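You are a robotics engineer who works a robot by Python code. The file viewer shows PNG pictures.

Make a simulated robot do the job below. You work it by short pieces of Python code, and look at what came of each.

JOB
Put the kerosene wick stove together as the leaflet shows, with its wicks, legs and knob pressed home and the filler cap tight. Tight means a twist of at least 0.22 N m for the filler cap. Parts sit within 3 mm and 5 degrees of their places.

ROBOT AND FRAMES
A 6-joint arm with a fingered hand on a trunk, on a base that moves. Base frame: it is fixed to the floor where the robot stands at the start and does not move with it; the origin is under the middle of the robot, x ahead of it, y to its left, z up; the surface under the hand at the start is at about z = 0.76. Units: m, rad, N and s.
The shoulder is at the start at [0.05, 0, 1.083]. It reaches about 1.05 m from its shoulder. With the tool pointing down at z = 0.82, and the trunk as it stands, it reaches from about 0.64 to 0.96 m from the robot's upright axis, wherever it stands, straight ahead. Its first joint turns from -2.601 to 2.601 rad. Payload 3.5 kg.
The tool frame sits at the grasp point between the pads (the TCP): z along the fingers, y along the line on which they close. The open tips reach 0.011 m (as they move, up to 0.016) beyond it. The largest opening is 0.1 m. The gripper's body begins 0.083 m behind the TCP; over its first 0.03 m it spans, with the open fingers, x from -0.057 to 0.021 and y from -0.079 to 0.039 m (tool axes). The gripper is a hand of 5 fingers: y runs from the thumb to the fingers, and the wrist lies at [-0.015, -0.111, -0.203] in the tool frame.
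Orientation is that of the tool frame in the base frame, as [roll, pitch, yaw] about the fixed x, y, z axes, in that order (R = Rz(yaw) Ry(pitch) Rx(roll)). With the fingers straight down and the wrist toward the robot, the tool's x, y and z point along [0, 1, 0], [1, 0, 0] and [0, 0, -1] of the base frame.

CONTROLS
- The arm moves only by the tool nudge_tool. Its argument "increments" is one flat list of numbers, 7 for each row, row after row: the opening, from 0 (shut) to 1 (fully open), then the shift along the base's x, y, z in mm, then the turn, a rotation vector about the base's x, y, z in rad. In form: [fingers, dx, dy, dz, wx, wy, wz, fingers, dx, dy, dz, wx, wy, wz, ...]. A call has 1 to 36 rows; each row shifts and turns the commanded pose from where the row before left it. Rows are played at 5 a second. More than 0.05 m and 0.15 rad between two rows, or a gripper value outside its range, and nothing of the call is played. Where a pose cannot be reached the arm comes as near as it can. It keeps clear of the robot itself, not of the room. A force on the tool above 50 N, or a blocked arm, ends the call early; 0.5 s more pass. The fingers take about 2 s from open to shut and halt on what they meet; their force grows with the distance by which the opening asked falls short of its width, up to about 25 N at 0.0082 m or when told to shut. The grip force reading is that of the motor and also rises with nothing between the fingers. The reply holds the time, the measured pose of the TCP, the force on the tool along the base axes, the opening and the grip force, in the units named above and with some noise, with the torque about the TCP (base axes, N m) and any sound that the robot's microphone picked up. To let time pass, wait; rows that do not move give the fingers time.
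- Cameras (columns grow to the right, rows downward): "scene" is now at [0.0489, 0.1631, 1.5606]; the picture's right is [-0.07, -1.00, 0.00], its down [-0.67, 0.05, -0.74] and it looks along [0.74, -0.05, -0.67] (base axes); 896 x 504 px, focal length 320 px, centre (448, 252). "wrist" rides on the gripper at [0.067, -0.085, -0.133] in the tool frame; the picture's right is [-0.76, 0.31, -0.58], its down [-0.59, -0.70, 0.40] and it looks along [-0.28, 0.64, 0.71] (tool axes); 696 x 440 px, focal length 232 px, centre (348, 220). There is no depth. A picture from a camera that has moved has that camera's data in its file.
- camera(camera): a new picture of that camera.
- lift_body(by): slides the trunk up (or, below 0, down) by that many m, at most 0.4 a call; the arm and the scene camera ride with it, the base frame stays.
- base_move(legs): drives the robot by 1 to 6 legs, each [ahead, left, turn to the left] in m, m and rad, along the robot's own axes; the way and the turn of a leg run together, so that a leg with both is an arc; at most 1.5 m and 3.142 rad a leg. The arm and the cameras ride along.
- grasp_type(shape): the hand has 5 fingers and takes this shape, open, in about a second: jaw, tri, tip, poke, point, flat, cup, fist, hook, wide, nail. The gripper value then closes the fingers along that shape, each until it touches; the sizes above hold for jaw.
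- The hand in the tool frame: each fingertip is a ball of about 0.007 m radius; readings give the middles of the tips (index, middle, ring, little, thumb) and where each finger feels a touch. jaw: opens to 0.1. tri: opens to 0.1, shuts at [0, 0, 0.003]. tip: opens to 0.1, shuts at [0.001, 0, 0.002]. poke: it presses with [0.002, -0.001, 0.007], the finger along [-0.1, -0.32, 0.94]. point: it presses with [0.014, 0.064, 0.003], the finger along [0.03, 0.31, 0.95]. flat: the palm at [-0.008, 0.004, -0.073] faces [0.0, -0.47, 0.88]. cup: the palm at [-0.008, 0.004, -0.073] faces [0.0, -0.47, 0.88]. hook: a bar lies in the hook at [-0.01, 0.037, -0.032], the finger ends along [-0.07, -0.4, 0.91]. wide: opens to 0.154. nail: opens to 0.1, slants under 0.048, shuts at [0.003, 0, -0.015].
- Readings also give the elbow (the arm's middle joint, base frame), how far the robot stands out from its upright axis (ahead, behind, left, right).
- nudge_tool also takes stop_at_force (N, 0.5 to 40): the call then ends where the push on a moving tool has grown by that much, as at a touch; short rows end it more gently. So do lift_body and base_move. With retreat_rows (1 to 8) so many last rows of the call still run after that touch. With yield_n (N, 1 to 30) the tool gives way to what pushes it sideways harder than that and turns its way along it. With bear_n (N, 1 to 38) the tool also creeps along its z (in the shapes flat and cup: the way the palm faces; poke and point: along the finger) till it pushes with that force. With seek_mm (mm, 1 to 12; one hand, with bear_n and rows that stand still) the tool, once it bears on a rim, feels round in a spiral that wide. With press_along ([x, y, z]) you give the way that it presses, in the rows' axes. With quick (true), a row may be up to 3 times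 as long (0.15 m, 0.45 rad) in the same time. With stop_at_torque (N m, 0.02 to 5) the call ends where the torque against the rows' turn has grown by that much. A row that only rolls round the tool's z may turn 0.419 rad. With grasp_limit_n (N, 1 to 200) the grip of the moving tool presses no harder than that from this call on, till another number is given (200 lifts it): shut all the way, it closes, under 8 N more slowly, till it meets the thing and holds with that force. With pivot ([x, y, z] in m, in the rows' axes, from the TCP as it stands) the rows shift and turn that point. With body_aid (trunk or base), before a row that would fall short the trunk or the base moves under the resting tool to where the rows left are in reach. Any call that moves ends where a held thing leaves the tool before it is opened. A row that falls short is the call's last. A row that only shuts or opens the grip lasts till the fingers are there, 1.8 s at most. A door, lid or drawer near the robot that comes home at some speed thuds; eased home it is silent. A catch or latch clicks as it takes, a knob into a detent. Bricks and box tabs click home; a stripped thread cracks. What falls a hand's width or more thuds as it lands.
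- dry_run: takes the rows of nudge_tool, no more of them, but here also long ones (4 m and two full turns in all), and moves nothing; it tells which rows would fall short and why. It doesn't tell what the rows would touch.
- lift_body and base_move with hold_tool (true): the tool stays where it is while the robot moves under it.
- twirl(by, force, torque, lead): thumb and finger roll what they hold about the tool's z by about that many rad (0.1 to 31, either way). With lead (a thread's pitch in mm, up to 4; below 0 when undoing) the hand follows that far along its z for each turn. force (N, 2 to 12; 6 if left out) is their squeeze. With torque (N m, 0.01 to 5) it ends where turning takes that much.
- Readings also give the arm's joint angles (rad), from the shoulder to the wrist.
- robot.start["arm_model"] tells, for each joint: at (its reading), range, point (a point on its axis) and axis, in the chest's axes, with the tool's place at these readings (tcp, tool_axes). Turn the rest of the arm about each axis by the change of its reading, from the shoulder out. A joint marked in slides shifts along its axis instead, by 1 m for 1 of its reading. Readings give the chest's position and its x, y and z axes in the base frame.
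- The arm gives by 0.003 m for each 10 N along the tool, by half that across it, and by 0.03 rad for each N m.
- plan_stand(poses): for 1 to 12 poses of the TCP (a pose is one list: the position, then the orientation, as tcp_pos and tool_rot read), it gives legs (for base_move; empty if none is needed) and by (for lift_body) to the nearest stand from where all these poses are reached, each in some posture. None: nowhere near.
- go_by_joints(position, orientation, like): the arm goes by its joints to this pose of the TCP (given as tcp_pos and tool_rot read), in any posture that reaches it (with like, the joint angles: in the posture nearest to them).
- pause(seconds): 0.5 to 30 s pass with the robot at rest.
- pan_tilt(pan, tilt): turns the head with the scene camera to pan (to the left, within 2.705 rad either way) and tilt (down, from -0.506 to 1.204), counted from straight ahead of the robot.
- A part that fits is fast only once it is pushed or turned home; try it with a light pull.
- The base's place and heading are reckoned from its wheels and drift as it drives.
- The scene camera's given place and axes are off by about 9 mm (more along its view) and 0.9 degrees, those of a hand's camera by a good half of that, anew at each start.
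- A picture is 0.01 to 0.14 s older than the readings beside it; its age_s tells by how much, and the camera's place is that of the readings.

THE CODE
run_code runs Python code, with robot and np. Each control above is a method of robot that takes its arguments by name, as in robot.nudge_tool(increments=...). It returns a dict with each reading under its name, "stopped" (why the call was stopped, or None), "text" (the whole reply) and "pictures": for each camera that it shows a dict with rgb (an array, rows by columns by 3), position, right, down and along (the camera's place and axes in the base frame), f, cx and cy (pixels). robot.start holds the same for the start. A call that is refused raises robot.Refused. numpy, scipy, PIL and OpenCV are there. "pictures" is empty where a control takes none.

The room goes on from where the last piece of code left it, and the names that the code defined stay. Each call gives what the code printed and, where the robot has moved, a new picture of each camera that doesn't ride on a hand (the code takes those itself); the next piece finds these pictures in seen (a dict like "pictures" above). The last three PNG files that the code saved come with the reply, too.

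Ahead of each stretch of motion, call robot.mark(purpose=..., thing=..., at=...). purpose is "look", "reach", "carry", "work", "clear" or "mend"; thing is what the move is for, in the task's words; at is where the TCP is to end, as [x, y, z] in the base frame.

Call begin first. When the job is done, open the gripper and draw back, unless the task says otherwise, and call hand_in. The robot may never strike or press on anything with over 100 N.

Request:
begin()

```text
The code runs in /workdir/runs/start0.
clock: 0.0
tcp_pos: [0.7104, -0.2937, 1.0545]
tool_rot: [-3.141, -0.001, 1.572]
ft_force: [1.0, 0.3, 0.4]
wrist_torque: [-0.01, 0.01, 0.05]
finger_gap: 0.1
grasp_force: 0.0
shape: jaw
fingertips: [[0.0053, 0.0545, -0.0002], [-0.0105, 0.057, 0.0035], [-0.0275, 0.0573, -0.0005], [-0.0432, 0.0529, -0.0212], [0.0009, -0.0579, 0.0028]]
joint angles: [0.511, 1.841, 0.0, 0.173, 0.312, -1.274, -0.515]
elbow: [0.5172, -0.2618, 1.2313]
trunk travel left (down, up): [-0.578, 0.132]
robot x, y, heading: [-0.0003, 0.0014, 0.003]
stands out: [0.782, 0.31, 0.31, 0.359]
chest position: [0.0021, -0.0006, 1.0824]
chest axes: [[1.0, 0.0, -0.0008], [0.0, 1.0, 0.0001], [0.0008, -0.0001, 1.0]]
head pan, tilt: [-0.073, 0.737]
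at 0 s; pictures: scene
```

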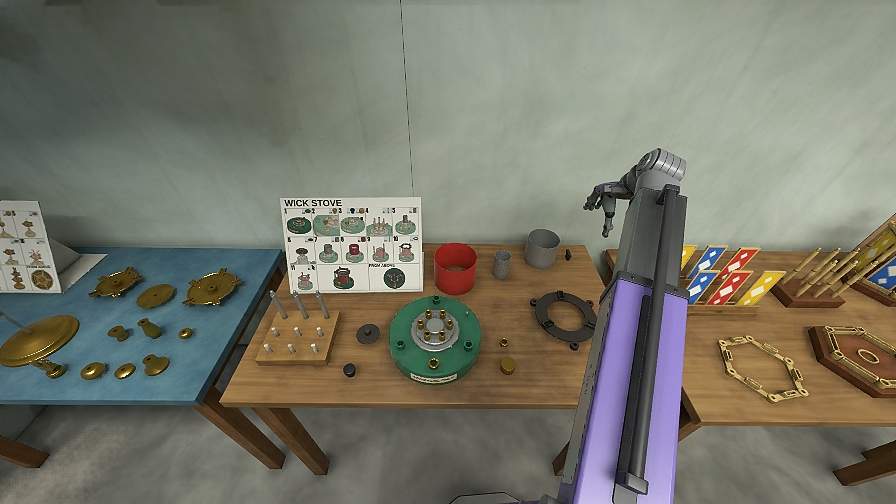

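```python
import numpy as np, cv2, os, json
from PIL import Image
print(robot.start.keys())
for k,v in robot.start.items():
    if k not in('pictures','text'): print(k, v)
p=robot.start['pictures']['scene']
print({k:v for k,v in p.items() if k!='rgb'})
def crop(p,x0,y0,x1,y1,s,name):
    im=Image.fromarray(p['rgb'][y0:y1,x0:x1]).resize(((x1-x0)*s,(y1-y0)*s),Image.LANCZOS); im.save(name)
crop(p,270,190,430,300,8,'a.png')
crop(p,240,215,620,410,4,'b.png')
w=robot.camera(camera='wrist')
print(w.keys())
pw=w['pictures']['wrist']; print({k:v for k,v in pw.items() if k!='rgb'})
Image.fromarray(pw['rgb']).save('w.png')
```

```text
dict_keys(['stopped', 'text', 'clock', 'tcp_pos', 'tool_rot', 'ft_force', 'wrist_torque', 'finger_gap', 'grasp_force', 'shape', 'fingertips', 'joint angles', 'elbow', 'trunk travel left (down, up)', 'robot x, y, heading', 'stands out', 'chest position', 'chest axes', 'head pan, tilt', 'pictures', 'arm_model'])
stopped None
clock 0.0
tcp_pos [0.7104, -0.2937, 1.0545]
tool_rot [-3.141, -0.001, 1.572]
ft_force [1.0, 0.3, 0.4]
wrist_torque [-0.01, 0.01, 0.05]
finger_gap 0.1
grasp_force 0.0
shape jaw
fingertips [[0.0053, 0.0545, -0.0002], [-0.0105, 0.057, 0.0035], [-0.0275, 0.0573, -0.0005], [-0.0432, 0.0529, -0.0212], [0.0009, -0.0579, 0.0028]]
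joint angles [0.511, 1.841, 0.0, 0.173, 0.312, -1.274, -0.515]
elbow [0.5172, -0.2618, 1.2313]
trunk travel left (down, up) [-0.578, 0.132]
robot x, y, heading [-0.0003, 0.0014, 0.003]
stands out [0.782, 0.31, 0.31, 0.359]
chest position [0.0021, -0.0006, 1.0824]
chest axes [[1.0, 0.0, -0.0008], [0.0, 1.0, 0.0001], [0.0008, -0.0001, 1.0]]
head pan, tilt [-0.073, 0.737]
arm_model {'at': [0.51156, 1.8422, 0.0, 0.17331, 0.31294, -1.27496, -0.51557], 'range': [[-2.56563, 2.56563], [0.66323, 2.40855], [0.0, 0.0], [0.0, 0.33161], [-2.86234, 2.86234], [-2.00713, 2.00713], [-3.00197, 3.00197]], 'point': [[0.0493, 0.0001, -0.1296], [0.0492, 0.0001, 0.0004], [0.3515, -0.1697, 0.0971], [0.5138, -0.2608, 0.149], [0.5138, -0.2608, 0.149], [0.5978, -0.308, 0.1759], [0.637, -0.308, 0.124]], 'axis': [[0.0008, -0.0001, -1.0], [-0.4895, -0.872, -0.0003], [0.0, 0.0, 0.0], [0.8399, -0.4716, 0.2687], [0.8399, -0.4716, 0.2687], [-0.3936, -0.8701, -0.2968], [0.6024, -0.0002, -0.7982]], 'slides': [False, False, False, True, False, False, False], 'tcp': [0.7092, -0.2931, -0.027], 'tool_axes': [[0.0, 1.0, -0.0003], [1.0, 0.0, 0.0007], [0.0007, -0.0003, -1.0]]}
{'position': array([0.0489, 0.1631, 1.5606]), 'right': array([-0.0729, -0.9973,  0.    ]), 'down': array([-0.6707,  0.049 , -0.7401]), 'along': array([ 0.7381, -0.0539, -0.6725]), 'f': 320.1, 'cx': 448.0, 'cy': 252.0, 'age_s': 0.028}
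dict_keys(['stopped', 'text', 'taken', 'pictures'])
{'position': array([ 0.6281, -0.227 ,  1.1867]), 'right': array([ 0.3057, -0.7573,  0.5771]), 'down': array([-0.7039, -0.5879, -0.3985]), 'along': array([ 0.6411, -0.2844, -0.7128]), 'f': 232.1, 'cx': 348.0, 'cy': 220.0, 'age_s': 0.028}
at 0 s; pictures: a.png, b.png, w.png
```

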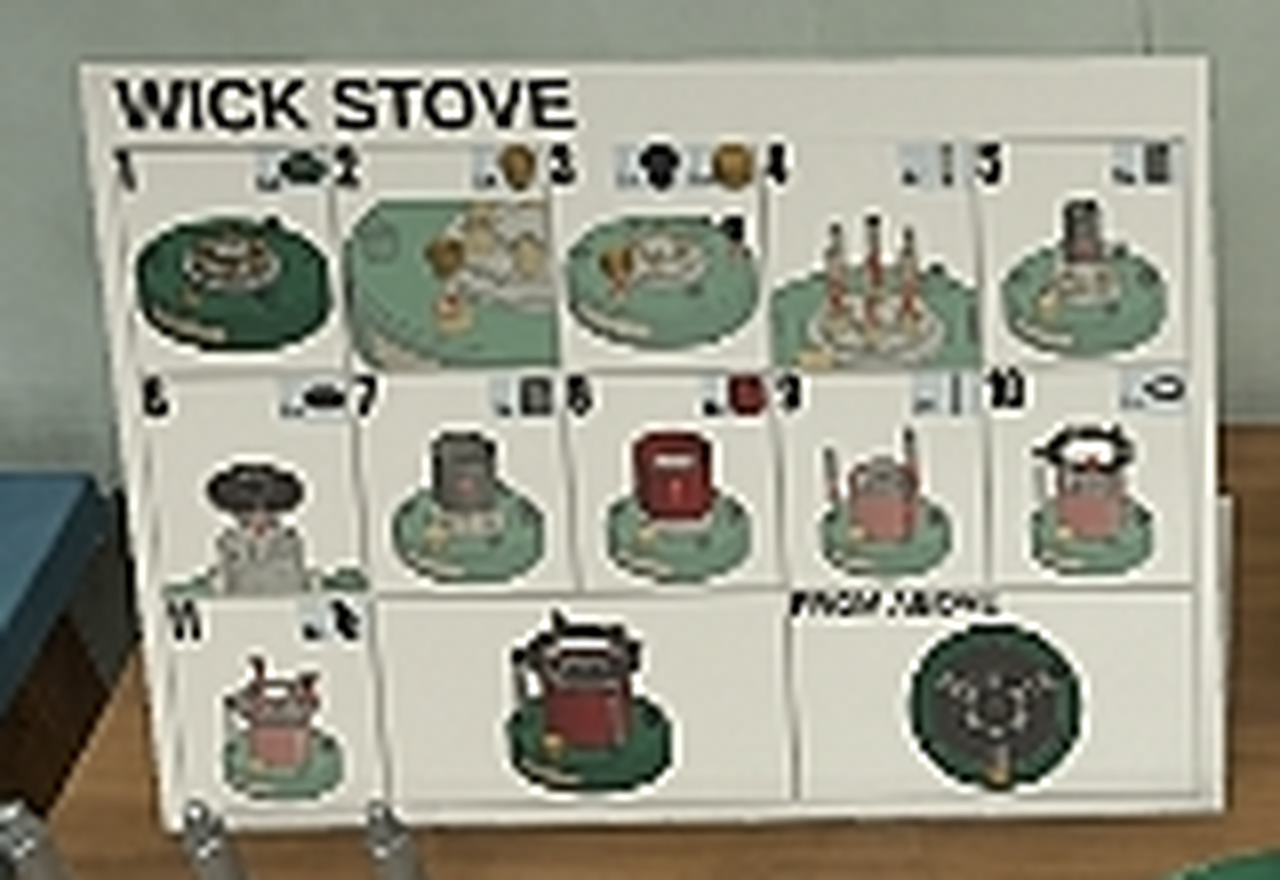

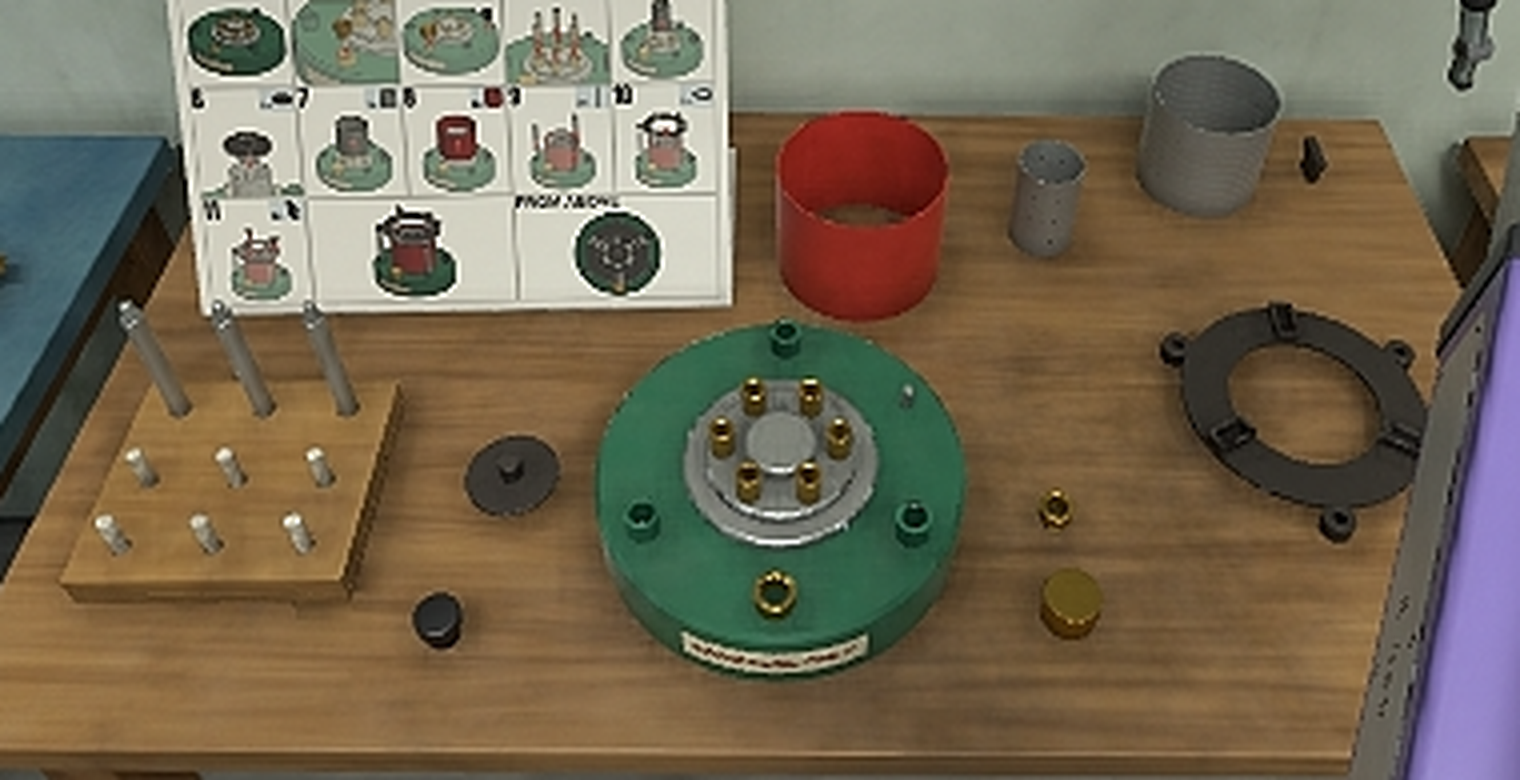

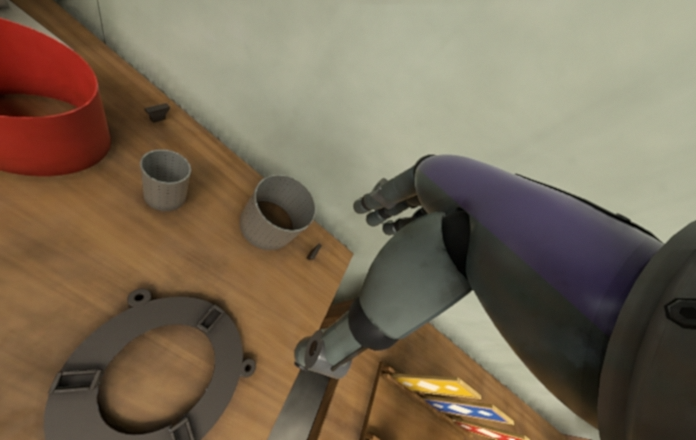

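```python
def grab(cam,n=8):
    ps=[robot.camera(camera=cam)['pictures'][cam] for _ in range(n)]
    p=dict(ps[-1]); p['f32']=np.mean([q['rgb'].astype(np.float32) for q in ps],0); p['rgb']=np.clip(p['f32']+.5,0,255).astype(np.uint8)
    p['std']=float(np.mean(np.std([q['rgb'].astype(np.float32) for q in ps],0)))
    return p
def ray(p,u,v):
    d=np.array(p['along'])+(u-p['cx'])/p['f']*np.array(p['right'])+(v-p['cy'])/p['f']*np.array(p['down']); return d/np.linalg.norm(d)
def hit(p,u,v,z):
    d=ray(p,u,v); o=np.array(p['position']); return o+d*(z-o[2])/d[2]
def proj(p,X):
    d=np.array(X)-np.array(p['position']); zc=d@np.array(p['along'])
    return np.stack([p['cx']+p['f']*(d@np.array(p['right']))/zc, p['cy']+p['f']*(d@np.array(p['down']))/zc],-1)
S0=grab('scene',16); W0=grab('wrist',16)
print(S0['std'],W0['std'])
def crop(p,x0,y0,x1,y1,s,name,gamma=1.0,grid=0):
    a=p['rgb'][y0:y1,x0:x1].astype(np.float32)/255
    a=(a**gamma*255).astype(np.uint8)
    im=cv2.resize(a,None,fx=s,fy=s,interpolation=cv2.INTER_CUBIC)
    if grid:
        for x in range((x0//grid+1)*grid,x1,grid):
            X=int((x-x0)*s); cv2.line(im,(X,0),(X,8),(255,255,0),1); cv2.putText(im,str(x),(X+2,20),0,0.4,(255,255,0),1)
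        for y in range((y0//grid+1)*grid,y1,grid):
            Y=int((y-y0)*s); cv2.line(im,(0,Y),(8,Y),(255,255,0),1); cv2.putText(im,str(y),(10,Y+4),0,0.4,(255,255,0),1)
    Image.fromarray(im).save(name)
crop(S0,245,275,395,395,9,'a.png',0.8,10)
crop(S0,380,280,530,395,9,'b.png',0.8,10)
crop(S0,425,220,615,360,7,'c.png',0.8,10)
for n,(u,v,z) in dict(tl=(222,402,.76),tr=(580,404,.76),far=(585,245,.76),knob=(349,373,.76),cap=(507,370,.76),strainer=(504,344,.76),disc=(368,334,.76),red=(455,282,.76),inner=(501,274,.76),outer=(540,259,.76),prong=(568,258,.76),ring=(566,317,.76),tank=(435,336,.82),rack=(297,336,.78)).items():
    print(n,hit(S0,u,v,z).round(3))
```

```text
0.7275248169898987 4.072177410125732
tl [0.422 0.692 0.76 ]
tr [ 0.353 -0.182  0.76 ]
far [ 0.929 -0.425  0.76 ]
knob [0.475 0.393 0.76 ]
cap [ 0.453 -0.023  0.76 ]
strainer [ 0.531 -0.031  0.76 ]
disc [0.592 0.356 0.76 ]
red [0.776 0.086 0.76 ]
inner [ 0.801 -0.076  0.76 ]
outer [ 0.866 -0.232  0.76 ]
prong [ 0.863 -0.335  0.76 ]
ring [ 0.608 -0.237  0.76 ]
tank [0.532 0.163 0.82 ]
rack [0.586 0.55  0.78 ]
at 0 s; pictures: a.png, b.png, c.png
```

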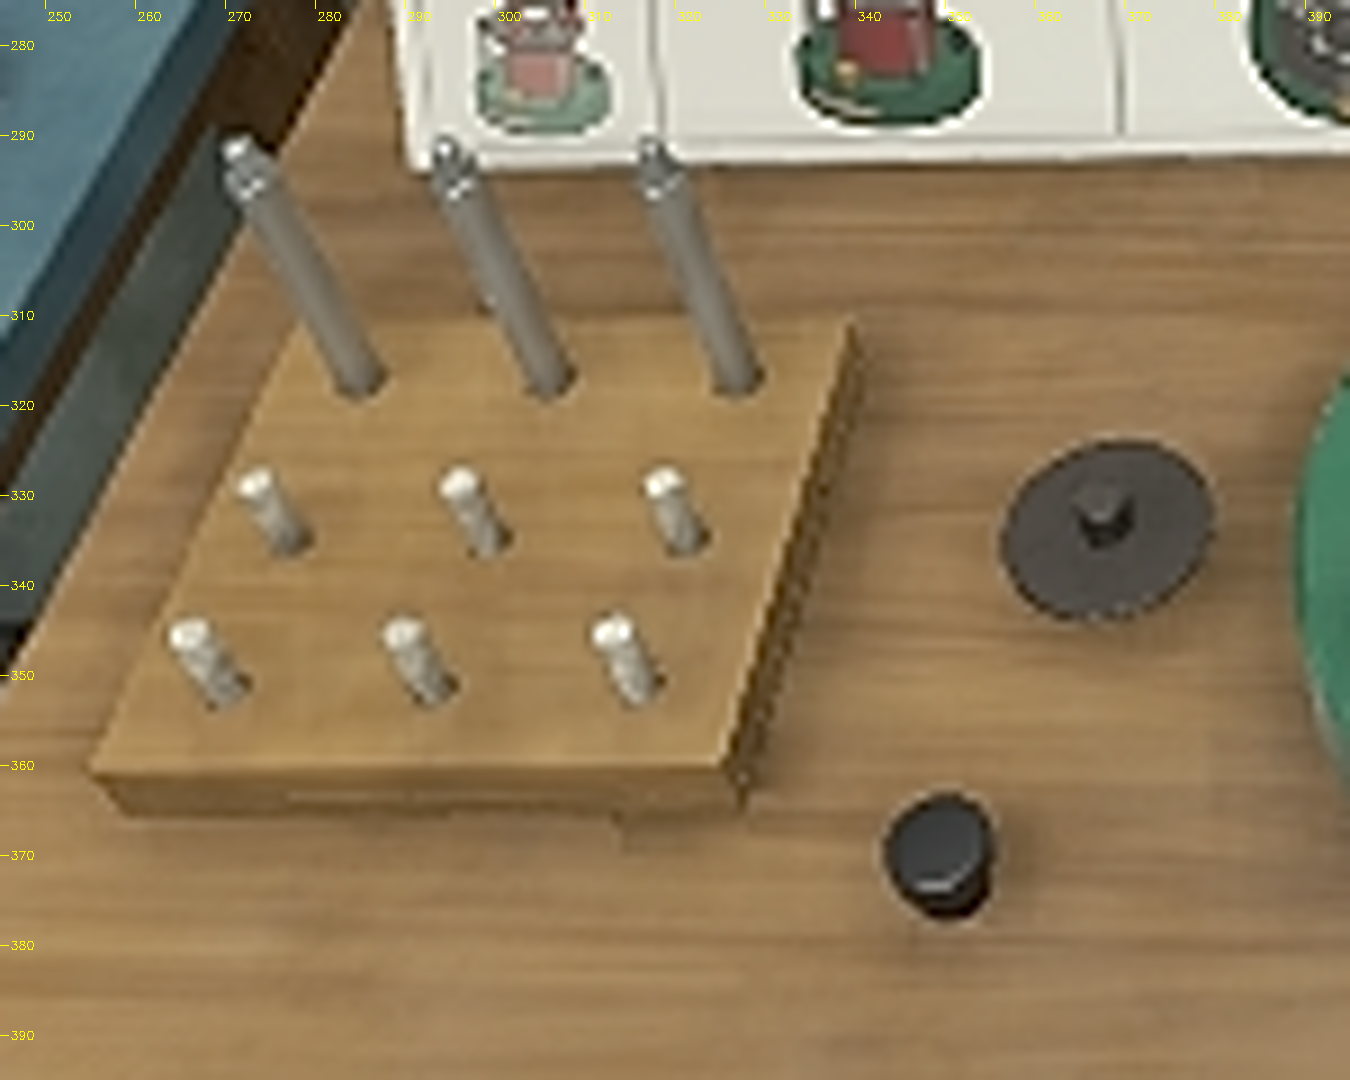

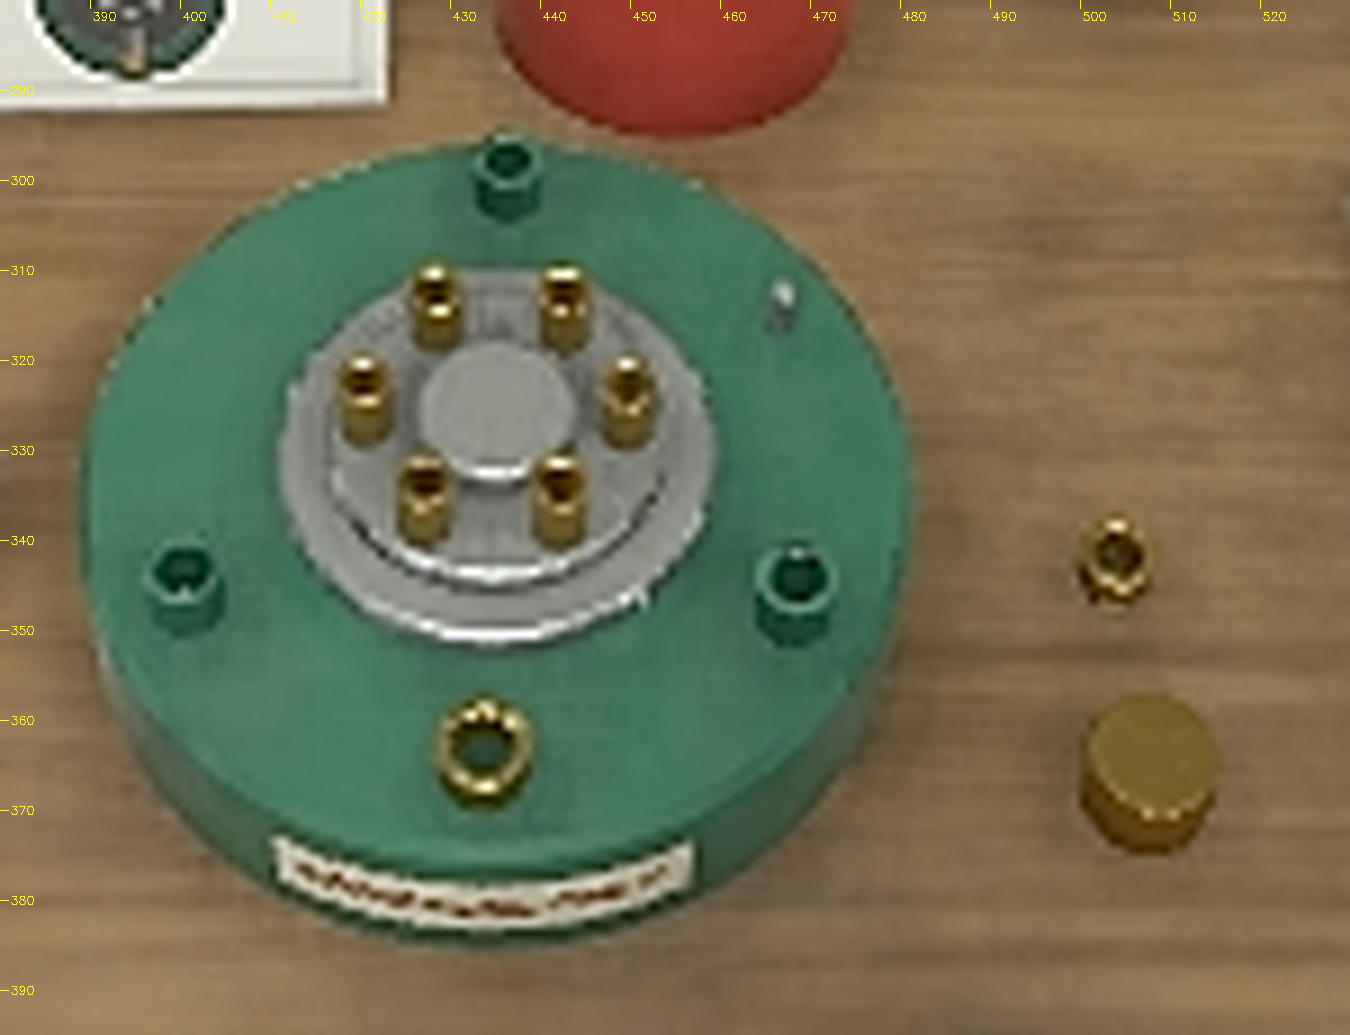

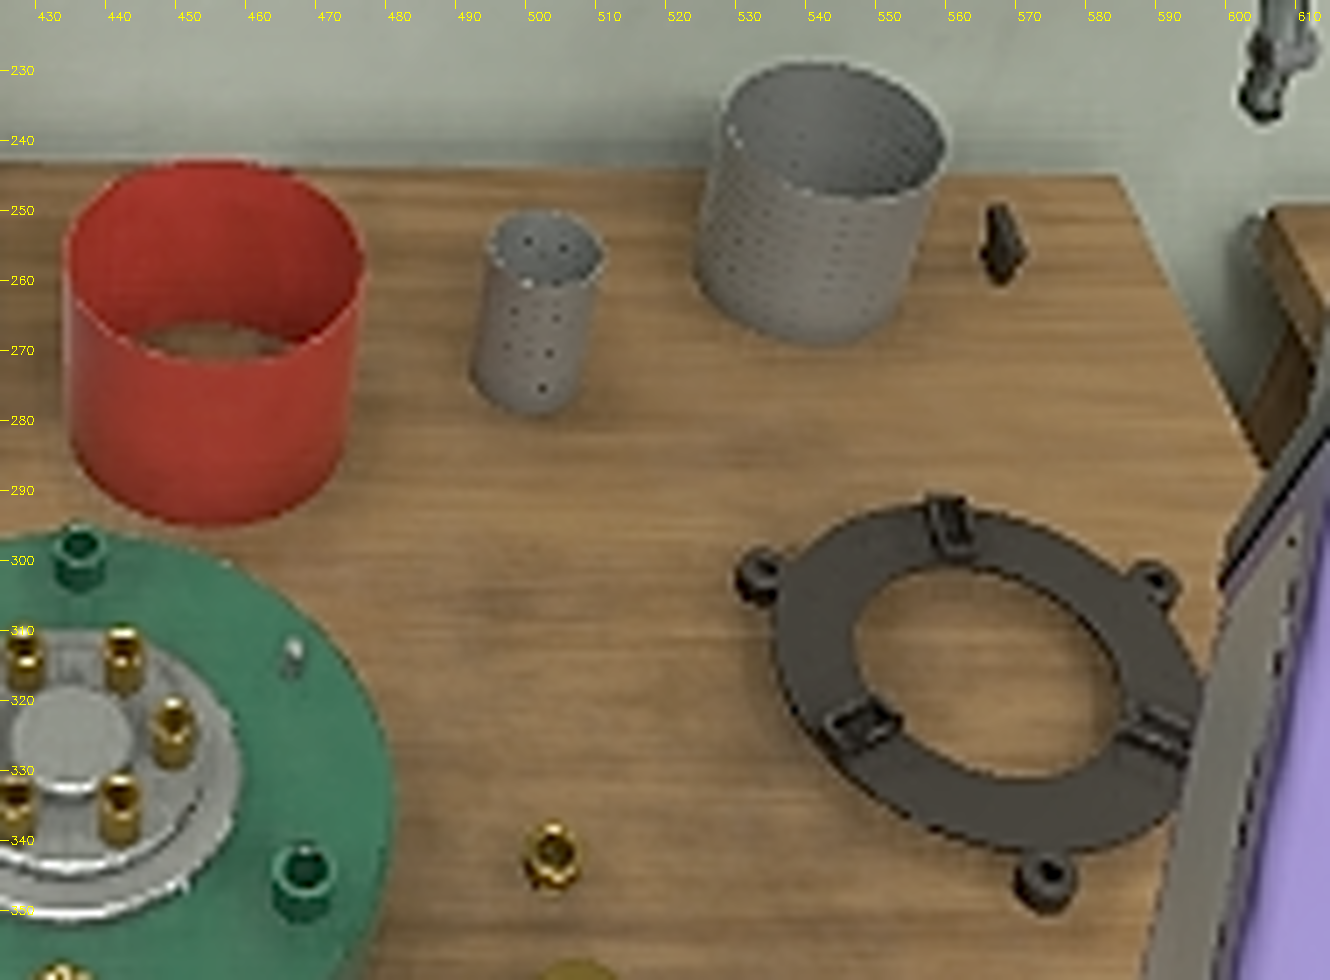

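```python
crop(W0,0,0,360,270,4,'a.png',0.7,20)
crop(W0,20,270,290,440,5,'b.png',0.7,20)
crop(S0,278,195,426,296,10,'c.png',1.0)
from scipy.spatial.transform import Rotation as Rot
AM=robot.start['arm_model']
def fk(q,full=False):
    R=np.eye(3); t=np.zeros(3); pts=[]
    for i in range(7):
        d=q[i]-AM['at'][i]; a=np.array(AM['axis'][i]); pt=np.array(AM['point'][i])
        pts.append(R@pt+t)
        if np.linalg.norm(a)<1e-6: continue
        a=a/np.linalg.norm(a)
        if AM['slides'][i]: Ri=np.eye(3); ti=a*d
        else: Ri=Rot.from_rotvec(a*d).as_matrix(); ti=pt-Ri@pt
        t=R@ti+t; R=R@Ri
    P=R@np.array(AM['tcp'])+t; Rt=R@np.array(AM['tool_axes']).T
    return (P,Rt,pts) if full else (P,Rt)
print(fk(AM['at']))
print(np.linalg.norm(np.array(AM['point'][5])-np.array(AM['point'][1])))
for n,(u,v) in dict(p1=(314,253),p2=(158,118),inner=(165,195),outer=(270,228),eye1=(140,297),eye2=(248,368)).items(): print(n,hit(W0,u,v,0.765).round(3))
```

```text
(array([ 0.7092, -0.2931, -0.027 ]), array([[ 0.e+00,  1.e+00,  7.e-04],
       [ 1.e+00,  0.e+00, -3.e-04],
       [-3.e-04,  7.e-04, -1.e+00]]))
0.6532134566893122
p1 [ 0.873 -0.354  0.765]
p2 [0.92  0.021 0.765]
inner [ 0.807 -0.086  0.765]
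outer [ 0.864 -0.25   0.765]
eye1 [ 0.669 -0.165  0.765]
eye2 [ 0.649 -0.343  0.765]
at 0 s; pictures: a.png, b.png, c.png
```

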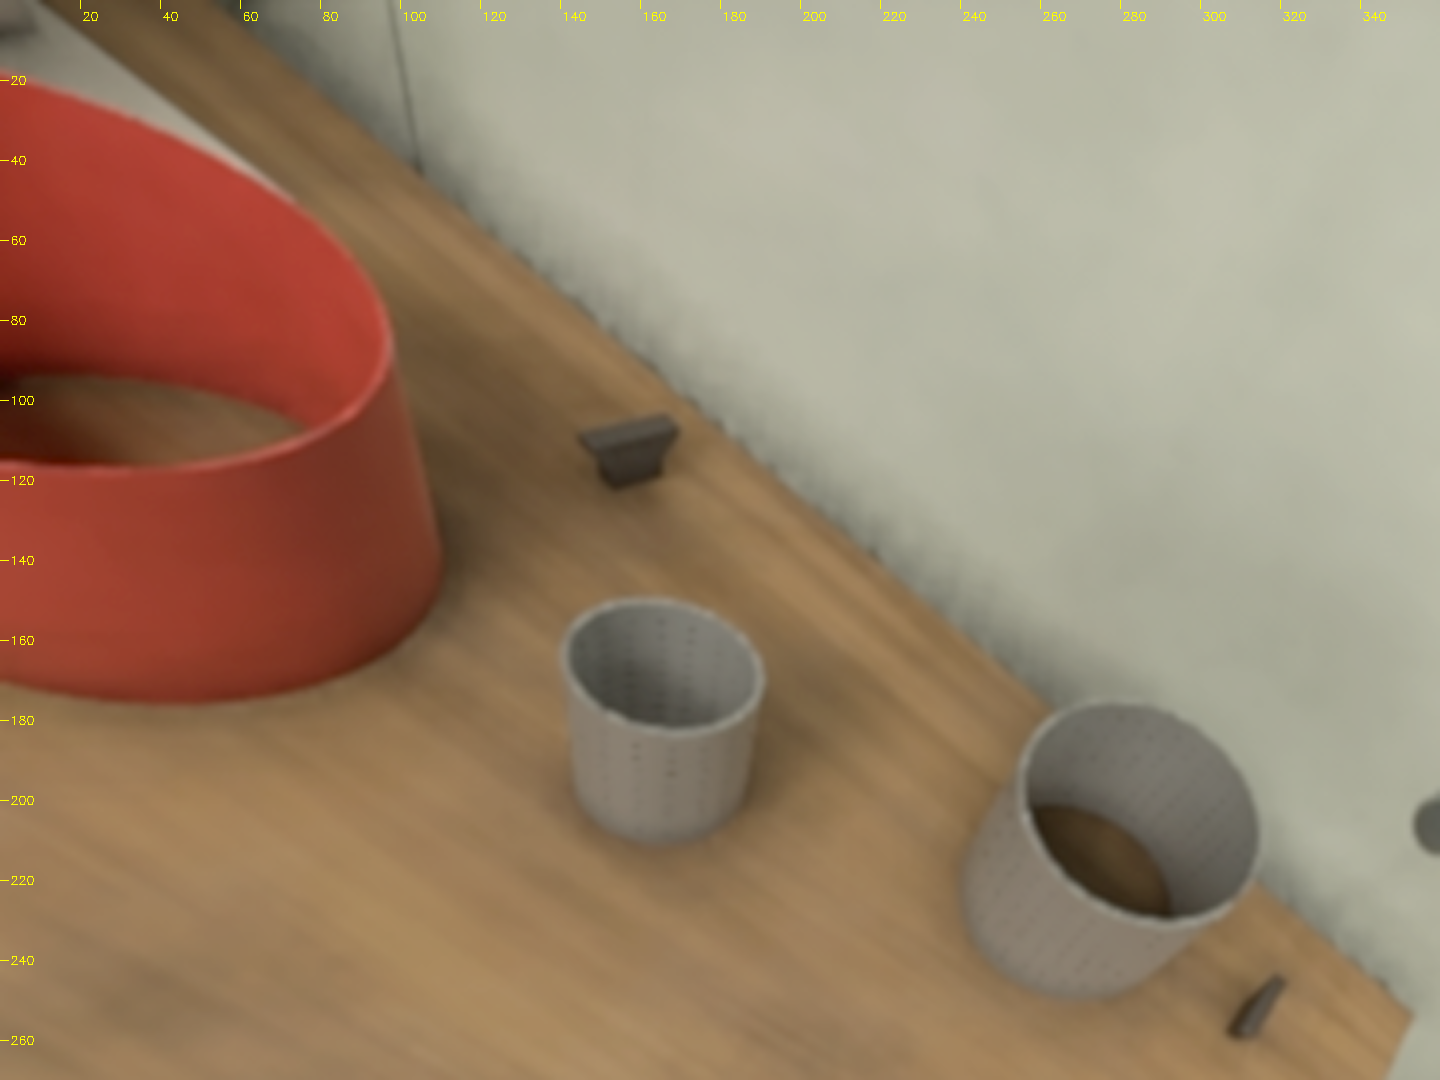

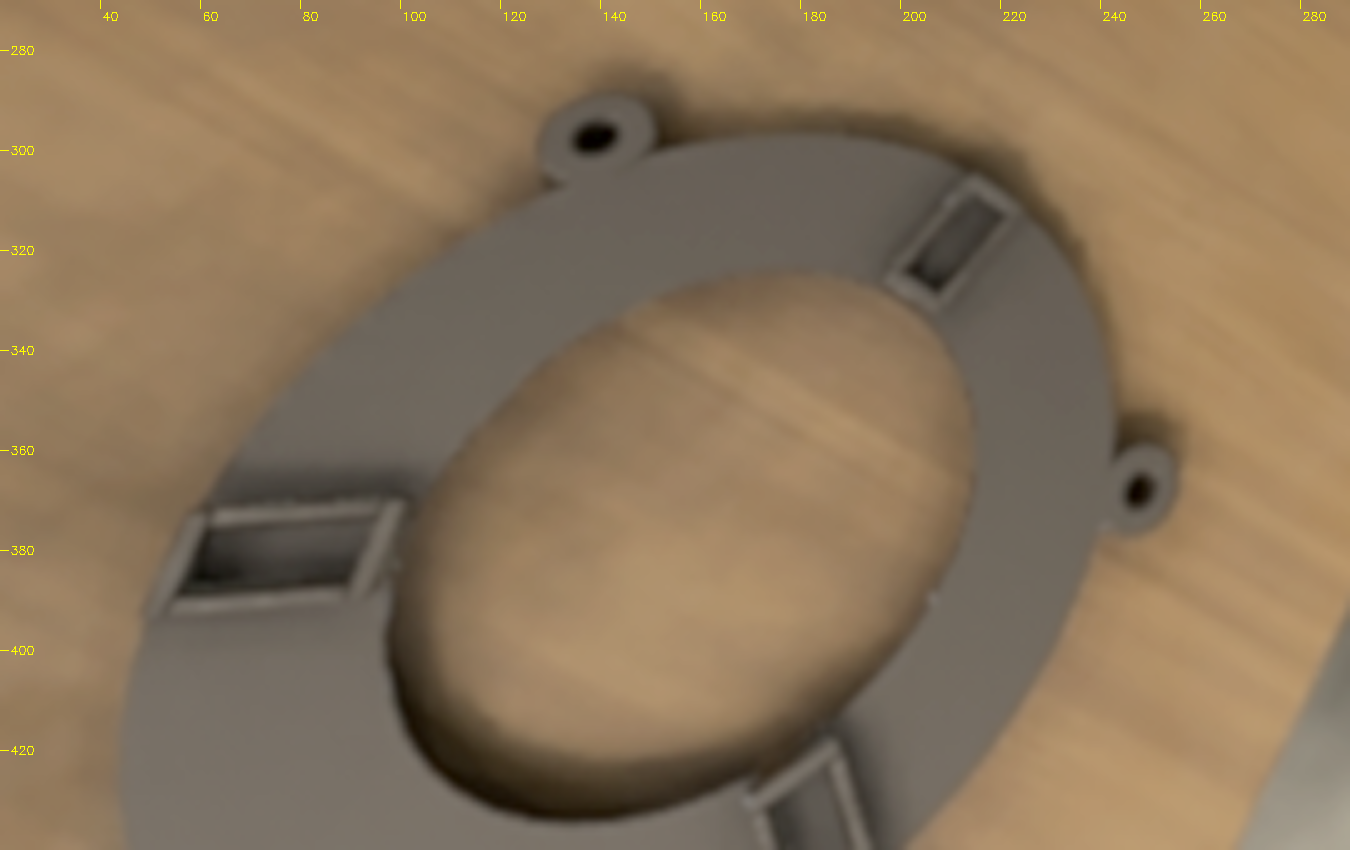

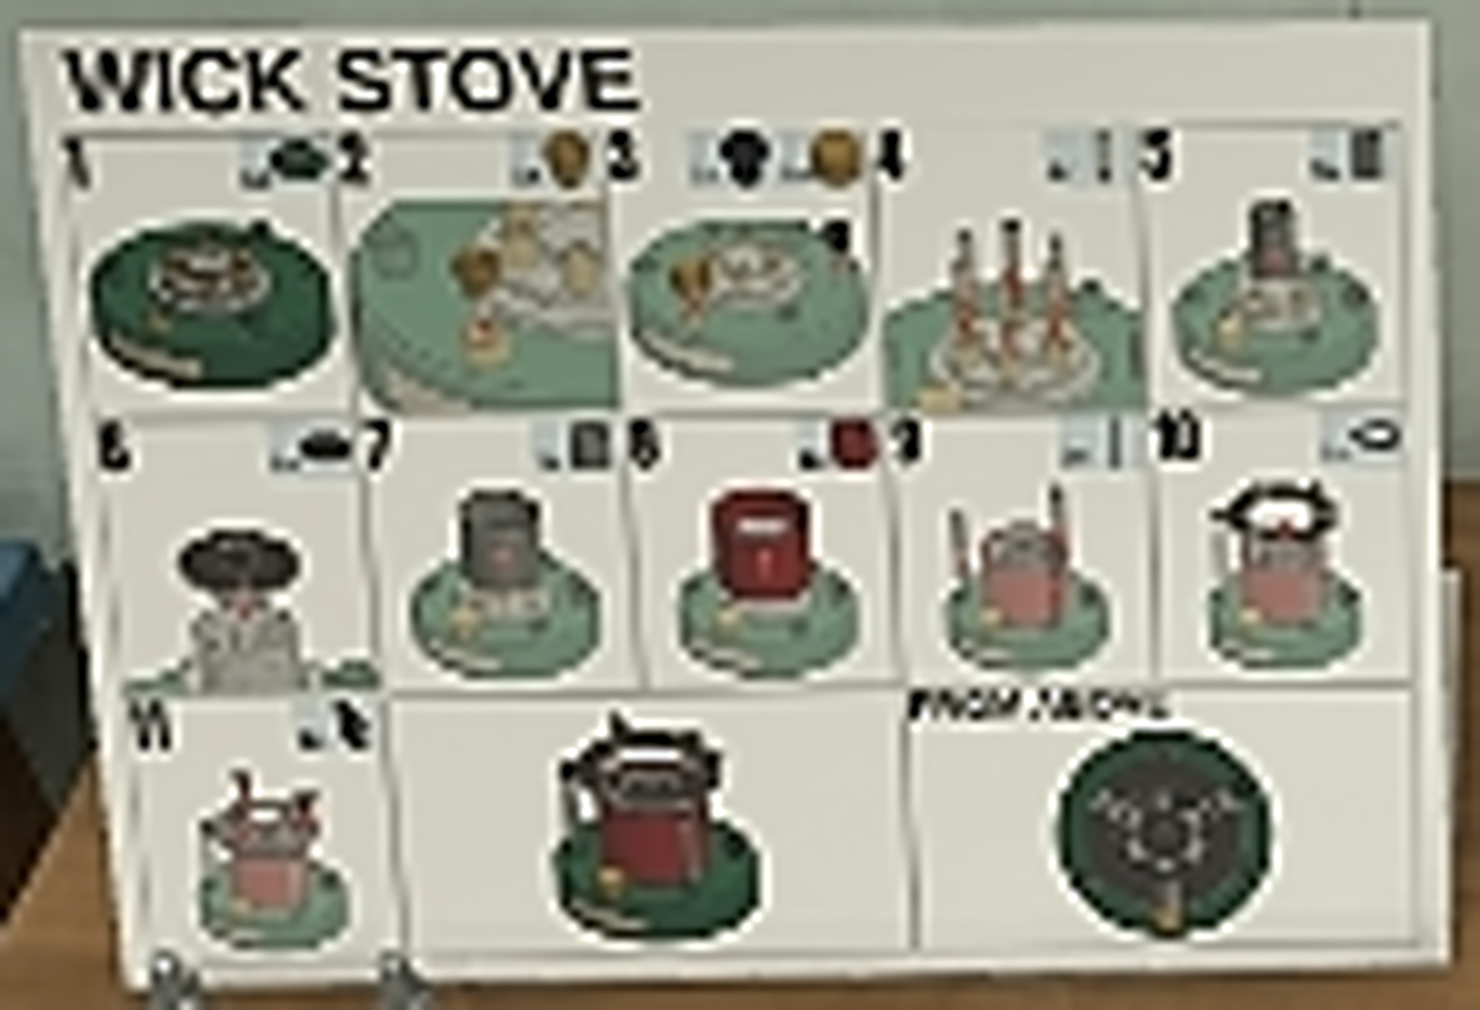

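```python
from scipy.optimize import least_squares
RG=np.array(AM['range']); IDX=[0,1,3,4,5,6]
def Rdown(yaw):  # yaw = heading of the tool's y axis (thumb -> fingers)
    c,s=np.cos(yaw),np.sin(yaw)
    return np.array([[-s,c,0],[c,s,0],[0,0,-1.]]).T
def ik(P,R,base=(0,0,0),cz=1.0824,q0=None):
    Rb=Rot.from_euler('z',base[2]).as_matrix(); Pc=Rb.T@(np.array(P)-np.array([base[0]+0.002,base[1],cz])); Rc=Rb.T@R
    if q0 is None:
        q0=np.array(AM['at']); q0[0]=-np.arctan2(Pc[1],Pc[0]); q0[4]=0; q0[6]=0
    q0=np.array(q0,float)
    def f(x):
        q=q0.copy(); q[IDX]=x; p,r=fk(q); return np.r_[p-Pc,0.2*Rot.from_matrix(r@Rc.T).as_rotvec()]
    s=least_squares(f,np.clip(q0[IDX],RG[IDX,0]+1e-4,RG[IDX,1]-1e-4),bounds=(RG[IDX,0],RG[IDX,1]),xtol=1e-7,ftol=1e-7,max_nfev=60)
    q=q0.copy(); q[IDX]=s.x
    return q,np.linalg.norm(s.fun)
for cz in (1.21,1.08,0.95,0.85,0.75):
  for z in (0.78,0.9,1.05):
    out=[]
    for yaw in (0,0.8,-0.8,1.57,-1.57):
        ok=[r for r in np.arange(0.40,1.06,0.03) if ik([r,0,z],Rdown(yaw),cz=cz)[1]<1e-3]
        out.append('%.2f-%.2f'%(min(ok),max(ok)) if ok else '   --    ')
    print(cz,z,out)
```

```text
1.21 0.78 ['0.61-0.94', '0.55-0.88', '0.58-0.91', '0.46-0.79', '0.49-0.82']
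1.21 0.9 ['0.64-0.94', '0.58-0.91', '0.61-0.94', '0.49-0.82', '0.52-0.85']
1.21 1.05 ['0.64-0.97', '0.61-0.91', '0.64-0.94', '0.52-0.82', '0.55-0.85']
1.08 0.78 ['0.64-0.94', '0.58-0.91', '0.61-0.94', '0.52-0.82', '0.55-0.85']
1.08 0.9 ['0.67-0.97', '0.61-0.91', '0.64-0.94', '0.52-0.82', '0.55-0.85']
1.08 1.05 ['0.61-0.94', '0.58-0.88', '0.61-0.91', '0.49-0.82', '0.52-0.85']
0.95 0.78 ['0.64-0.97', '0.61-0.91', '0.64-0.94', '0.52-0.82', '0.55-0.85']
0.95 0.9 ['0.64-0.94', '0.58-0.91', '0.61-0.91', '0.49-0.82', '0.52-0.85']
0.95 1.05 ['0.55-0.91', '0.49-0.85', '0.52-0.88', '0.70-0.76', '0.73-0.79']
0.85 0.78 ['0.64-0.94', '0.58-0.91', '0.61-0.91', '0.49-0.82', '0.52-0.85']
0.85 0.9 ['0.58-0.91', '0.52-0.88', '0.55-0.88', '0.61-0.79', '0.64-0.82']
0.85 1.05 ['0.55-0.85', '0.49-0.79', '0.52-0.82', '   --    ', '   --    ']
0.75 0.78 ['0.61-0.94', '0.55-0.88', '0.58-0.91', '0.58-0.79', '0.61-0.82']
0.75 0.9 ['0.49-0.88', '0.43-0.82', '0.46-0.85', '   --    ', '   --    ']
0.75 1.05 ['0.64-0.79', '0.58-0.73', '0.61-0.76', '   --    ', '   --    ']
at 0 s; pictures: none, as the robot has not moved
```

```python
LOG=[]
def show(r,keys=('clock','stopped','tcp_pos','tool_rot','ft_force','wrist_torque','finger_gap','grasp_force')):
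    global last
    last=r; LOG.append({k:v for k,v in r.items() if k!='pictures'})
    print(' | '.join('%s=%s'%(k,r.get(k)) for k in keys))
    ex=[k for k in r if k not in robot.start]
    for k in ex: print('  ',k,':',r[k])
robot.mark(purpose='reach',thing='strainer of the filler neck',at=[0.47,-0.07,1.05])
r=robot.base_move(legs=[[-0.24,0.22,0]]); print(r['text']); last=r
S1=grab('scene',12); W1=grab('wrist',16)
crop(W1,0,0,696,440,2,'a.png',0.8,50)
crop(S1,300,170,680,370,4,'b.png',0.8,20)
```

```text
clock: 2.2
tcp_pos: [0.4709, -0.0702, 1.0535]
tool_rot: [-3.14, 0.001, 1.577]
ft_force: [0.0, -0.2, -0.4]
wrist_torque: [0.01, 0.0, -0.03]
finger_gap: 0.1
grasp_force: 0.0
shape: jaw
fingertips: [[0.0053, 0.0545, -0.0002], [-0.0105, 0.057, 0.0035], [-0.0275, 0.0573, -0.0005], [-0.0432, 0.0529, -0.0212], [0.0009, -0.0579, 0.0028]]
joint angles: [0.511, 1.843, 0.0, 0.173, 0.312, -1.276, -0.515]
elbow: [0.2749, -0.0423, 1.2318]
trunk travel left (down, up): [-0.578, 0.132]
robot x, y, heading: [-0.2444, 0.2175, 0.007]
stands out: [0.782, 0.349, 0.315, 0.359]
chest position: [-0.2415, 0.2187, 1.0816]
chest axes: [[1.0, 0.0061, -0.001], [-0.0061, 1.0, 0.0003], [0.001, -0.0003, 1.0]]
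head pan, tilt: [-0.073, 0.737]
at 2 s; pictures: scene, a.png, b.png
```

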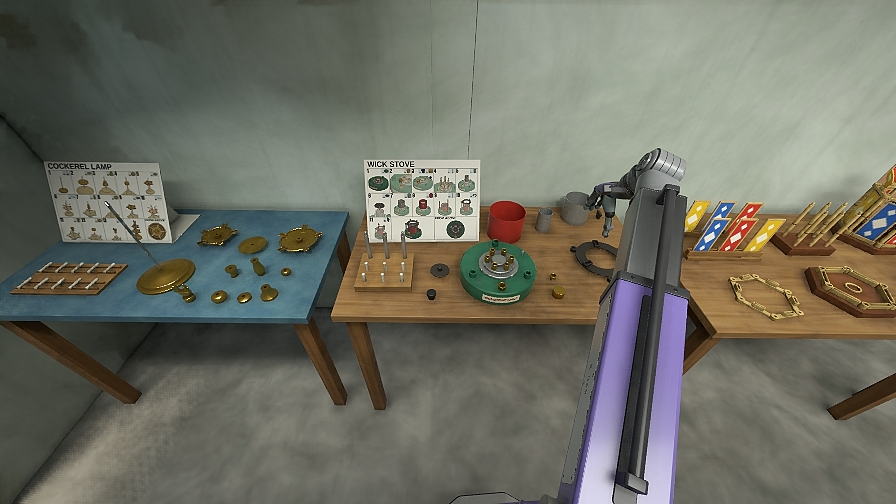

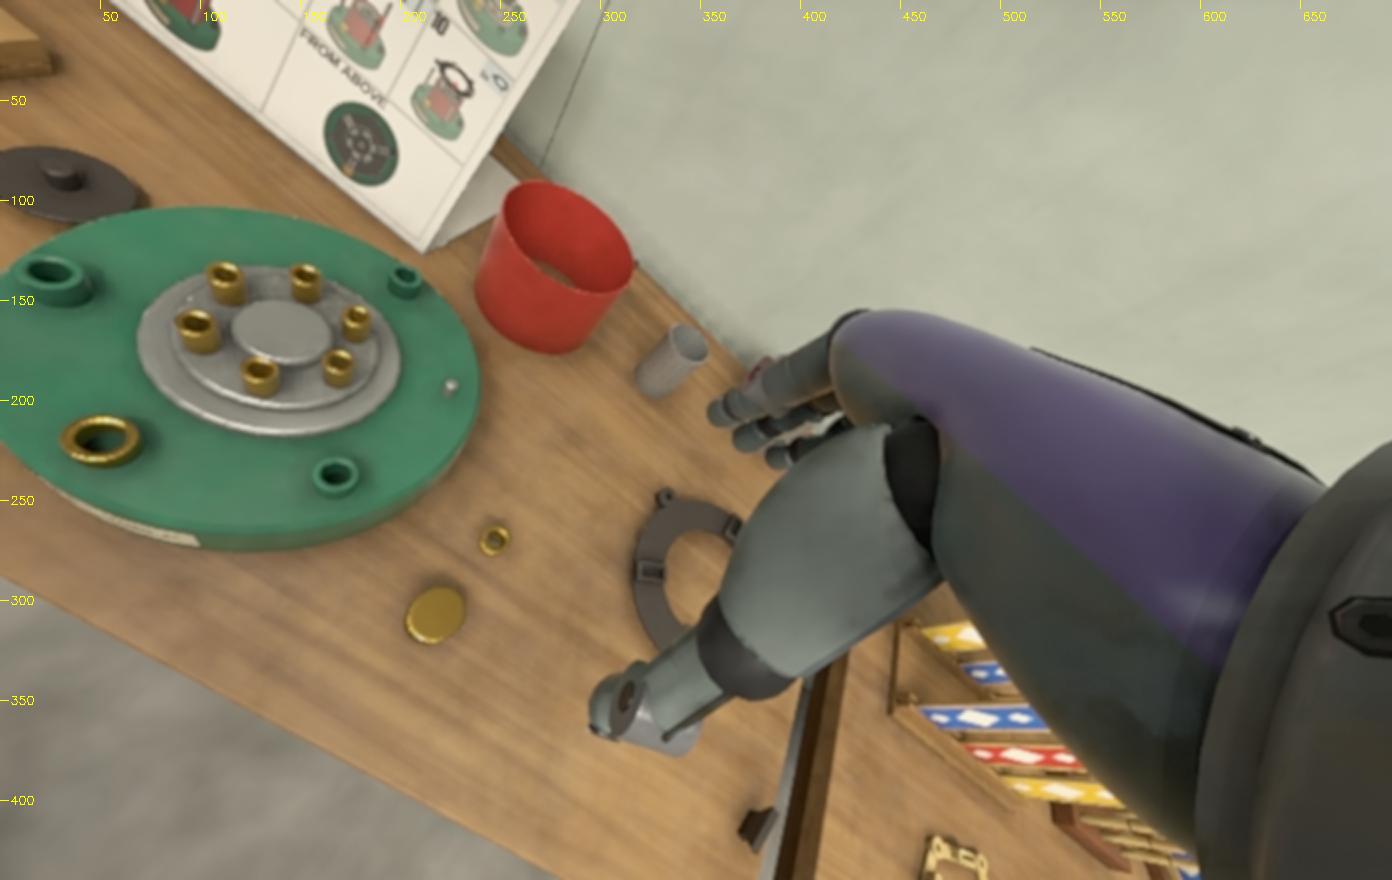

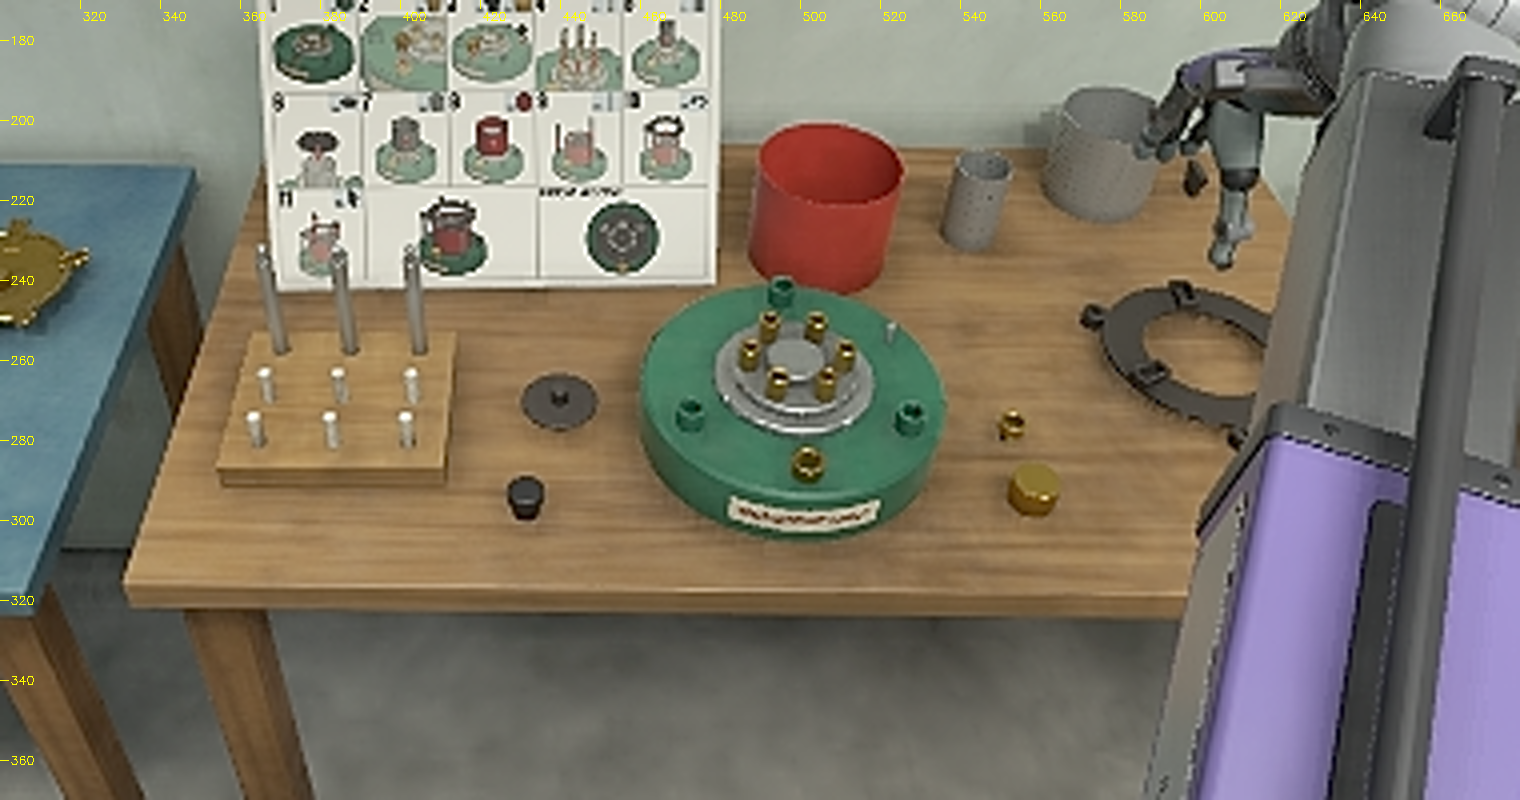

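```python
def crop(p,x0,y0,x1,y1,s,name,gamma=1.0,grid=0,marks=None,curves=None):
    H,Wd=p['rgb'].shape[:2]; x0=max(0,int(x0)); y0=max(0,int(y0)); x1=min(Wd,int(x1)); y1=min(H,int(y1))
    a=(p['f32'] if 'f32' in p else p['rgb'].astype(np.float32))[y0:y1,x0:x1]/255
    a=cv2.resize(a,None,fx=s,fy=s,interpolation=cv2.INTER_CUBIC)
    im=np.ascontiguousarray((np.clip(a,0,1)**gamma*255).astype(np.uint8))
    if grid:
        for x in range((x0//grid+1)*grid,x1,grid):
            X=int((x-x0)*s); cv2.line(im,(X,0),(X,8),(255,255,0),1); cv2.putText(im,str(x),(X+2,20),0,0.4,(255,255,0),1)
        for y in range((y0//grid+1)*grid,y1,grid):
            Y=int((y-y0)*s); cv2.line(im,(0,Y),(8,Y),(255,255,0),1); cv2.putText(im,str(y),(10,Y+4),0,0.4,(255,255,0),1)
    for m in (marks if marks is not None else []):
        X=int(round((m[0]-x0)*s)); Y=int(round((m[1]-y0)*s)); cv2.drawMarker(im,(X,Y),(255,0,255),cv2.MARKER_CROSS,10,1)
    for c in (curves or []):
        pts=np.round((np.array(c)-[x0,y0])*s*16).astype(np.int32); cv2.polylines(im,[pts],False,(0,255,255),1,cv2.LINE_AA,4)
    Image.fromarray(im).save(name); print(name,'origin',x0,y0,'scale',s)
    return im
def pose(r): return np.array(r['tcp_pos']),Rot.from_euler('xyz',r['tool_rot']).as_matrix()
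P,R=pose(last)
print('cam in tool',R.T@(W1['position']-P), (R.T@np.array([W1['right'],W1['down'],W1['along']]).T).T)
tips=[P+R@np.array(t) for t in last['fingertips']]
crop(W1,0,110,250,260,6,'a.png',0.8,10)
crop(W1,180,240,280,340,10,'b.png',0.8,10)
crop(W1,280,170,440,440,4,'c.png',0.8,10,marks=[proj(W1,t) for t in tips])
print(hit(W1,376,418,0.76))
```

```text
cam in tool [ 0.06508747 -0.08400978 -0.13353153] [[-0.75749681  0.30629243 -0.57653134]
 [-0.58865097 -0.70243128  0.40020809]
 [-0.28237166  0.64259139  0.71226021]]
a.png origin 0 110 scale 6
b.png origin 180 240 scale 10
c.png origin 280 170 scale 4
[ 0.42326235 -0.38614071  0.76      ]
at 2 s; pictures: a.png, b.png, c.png
```

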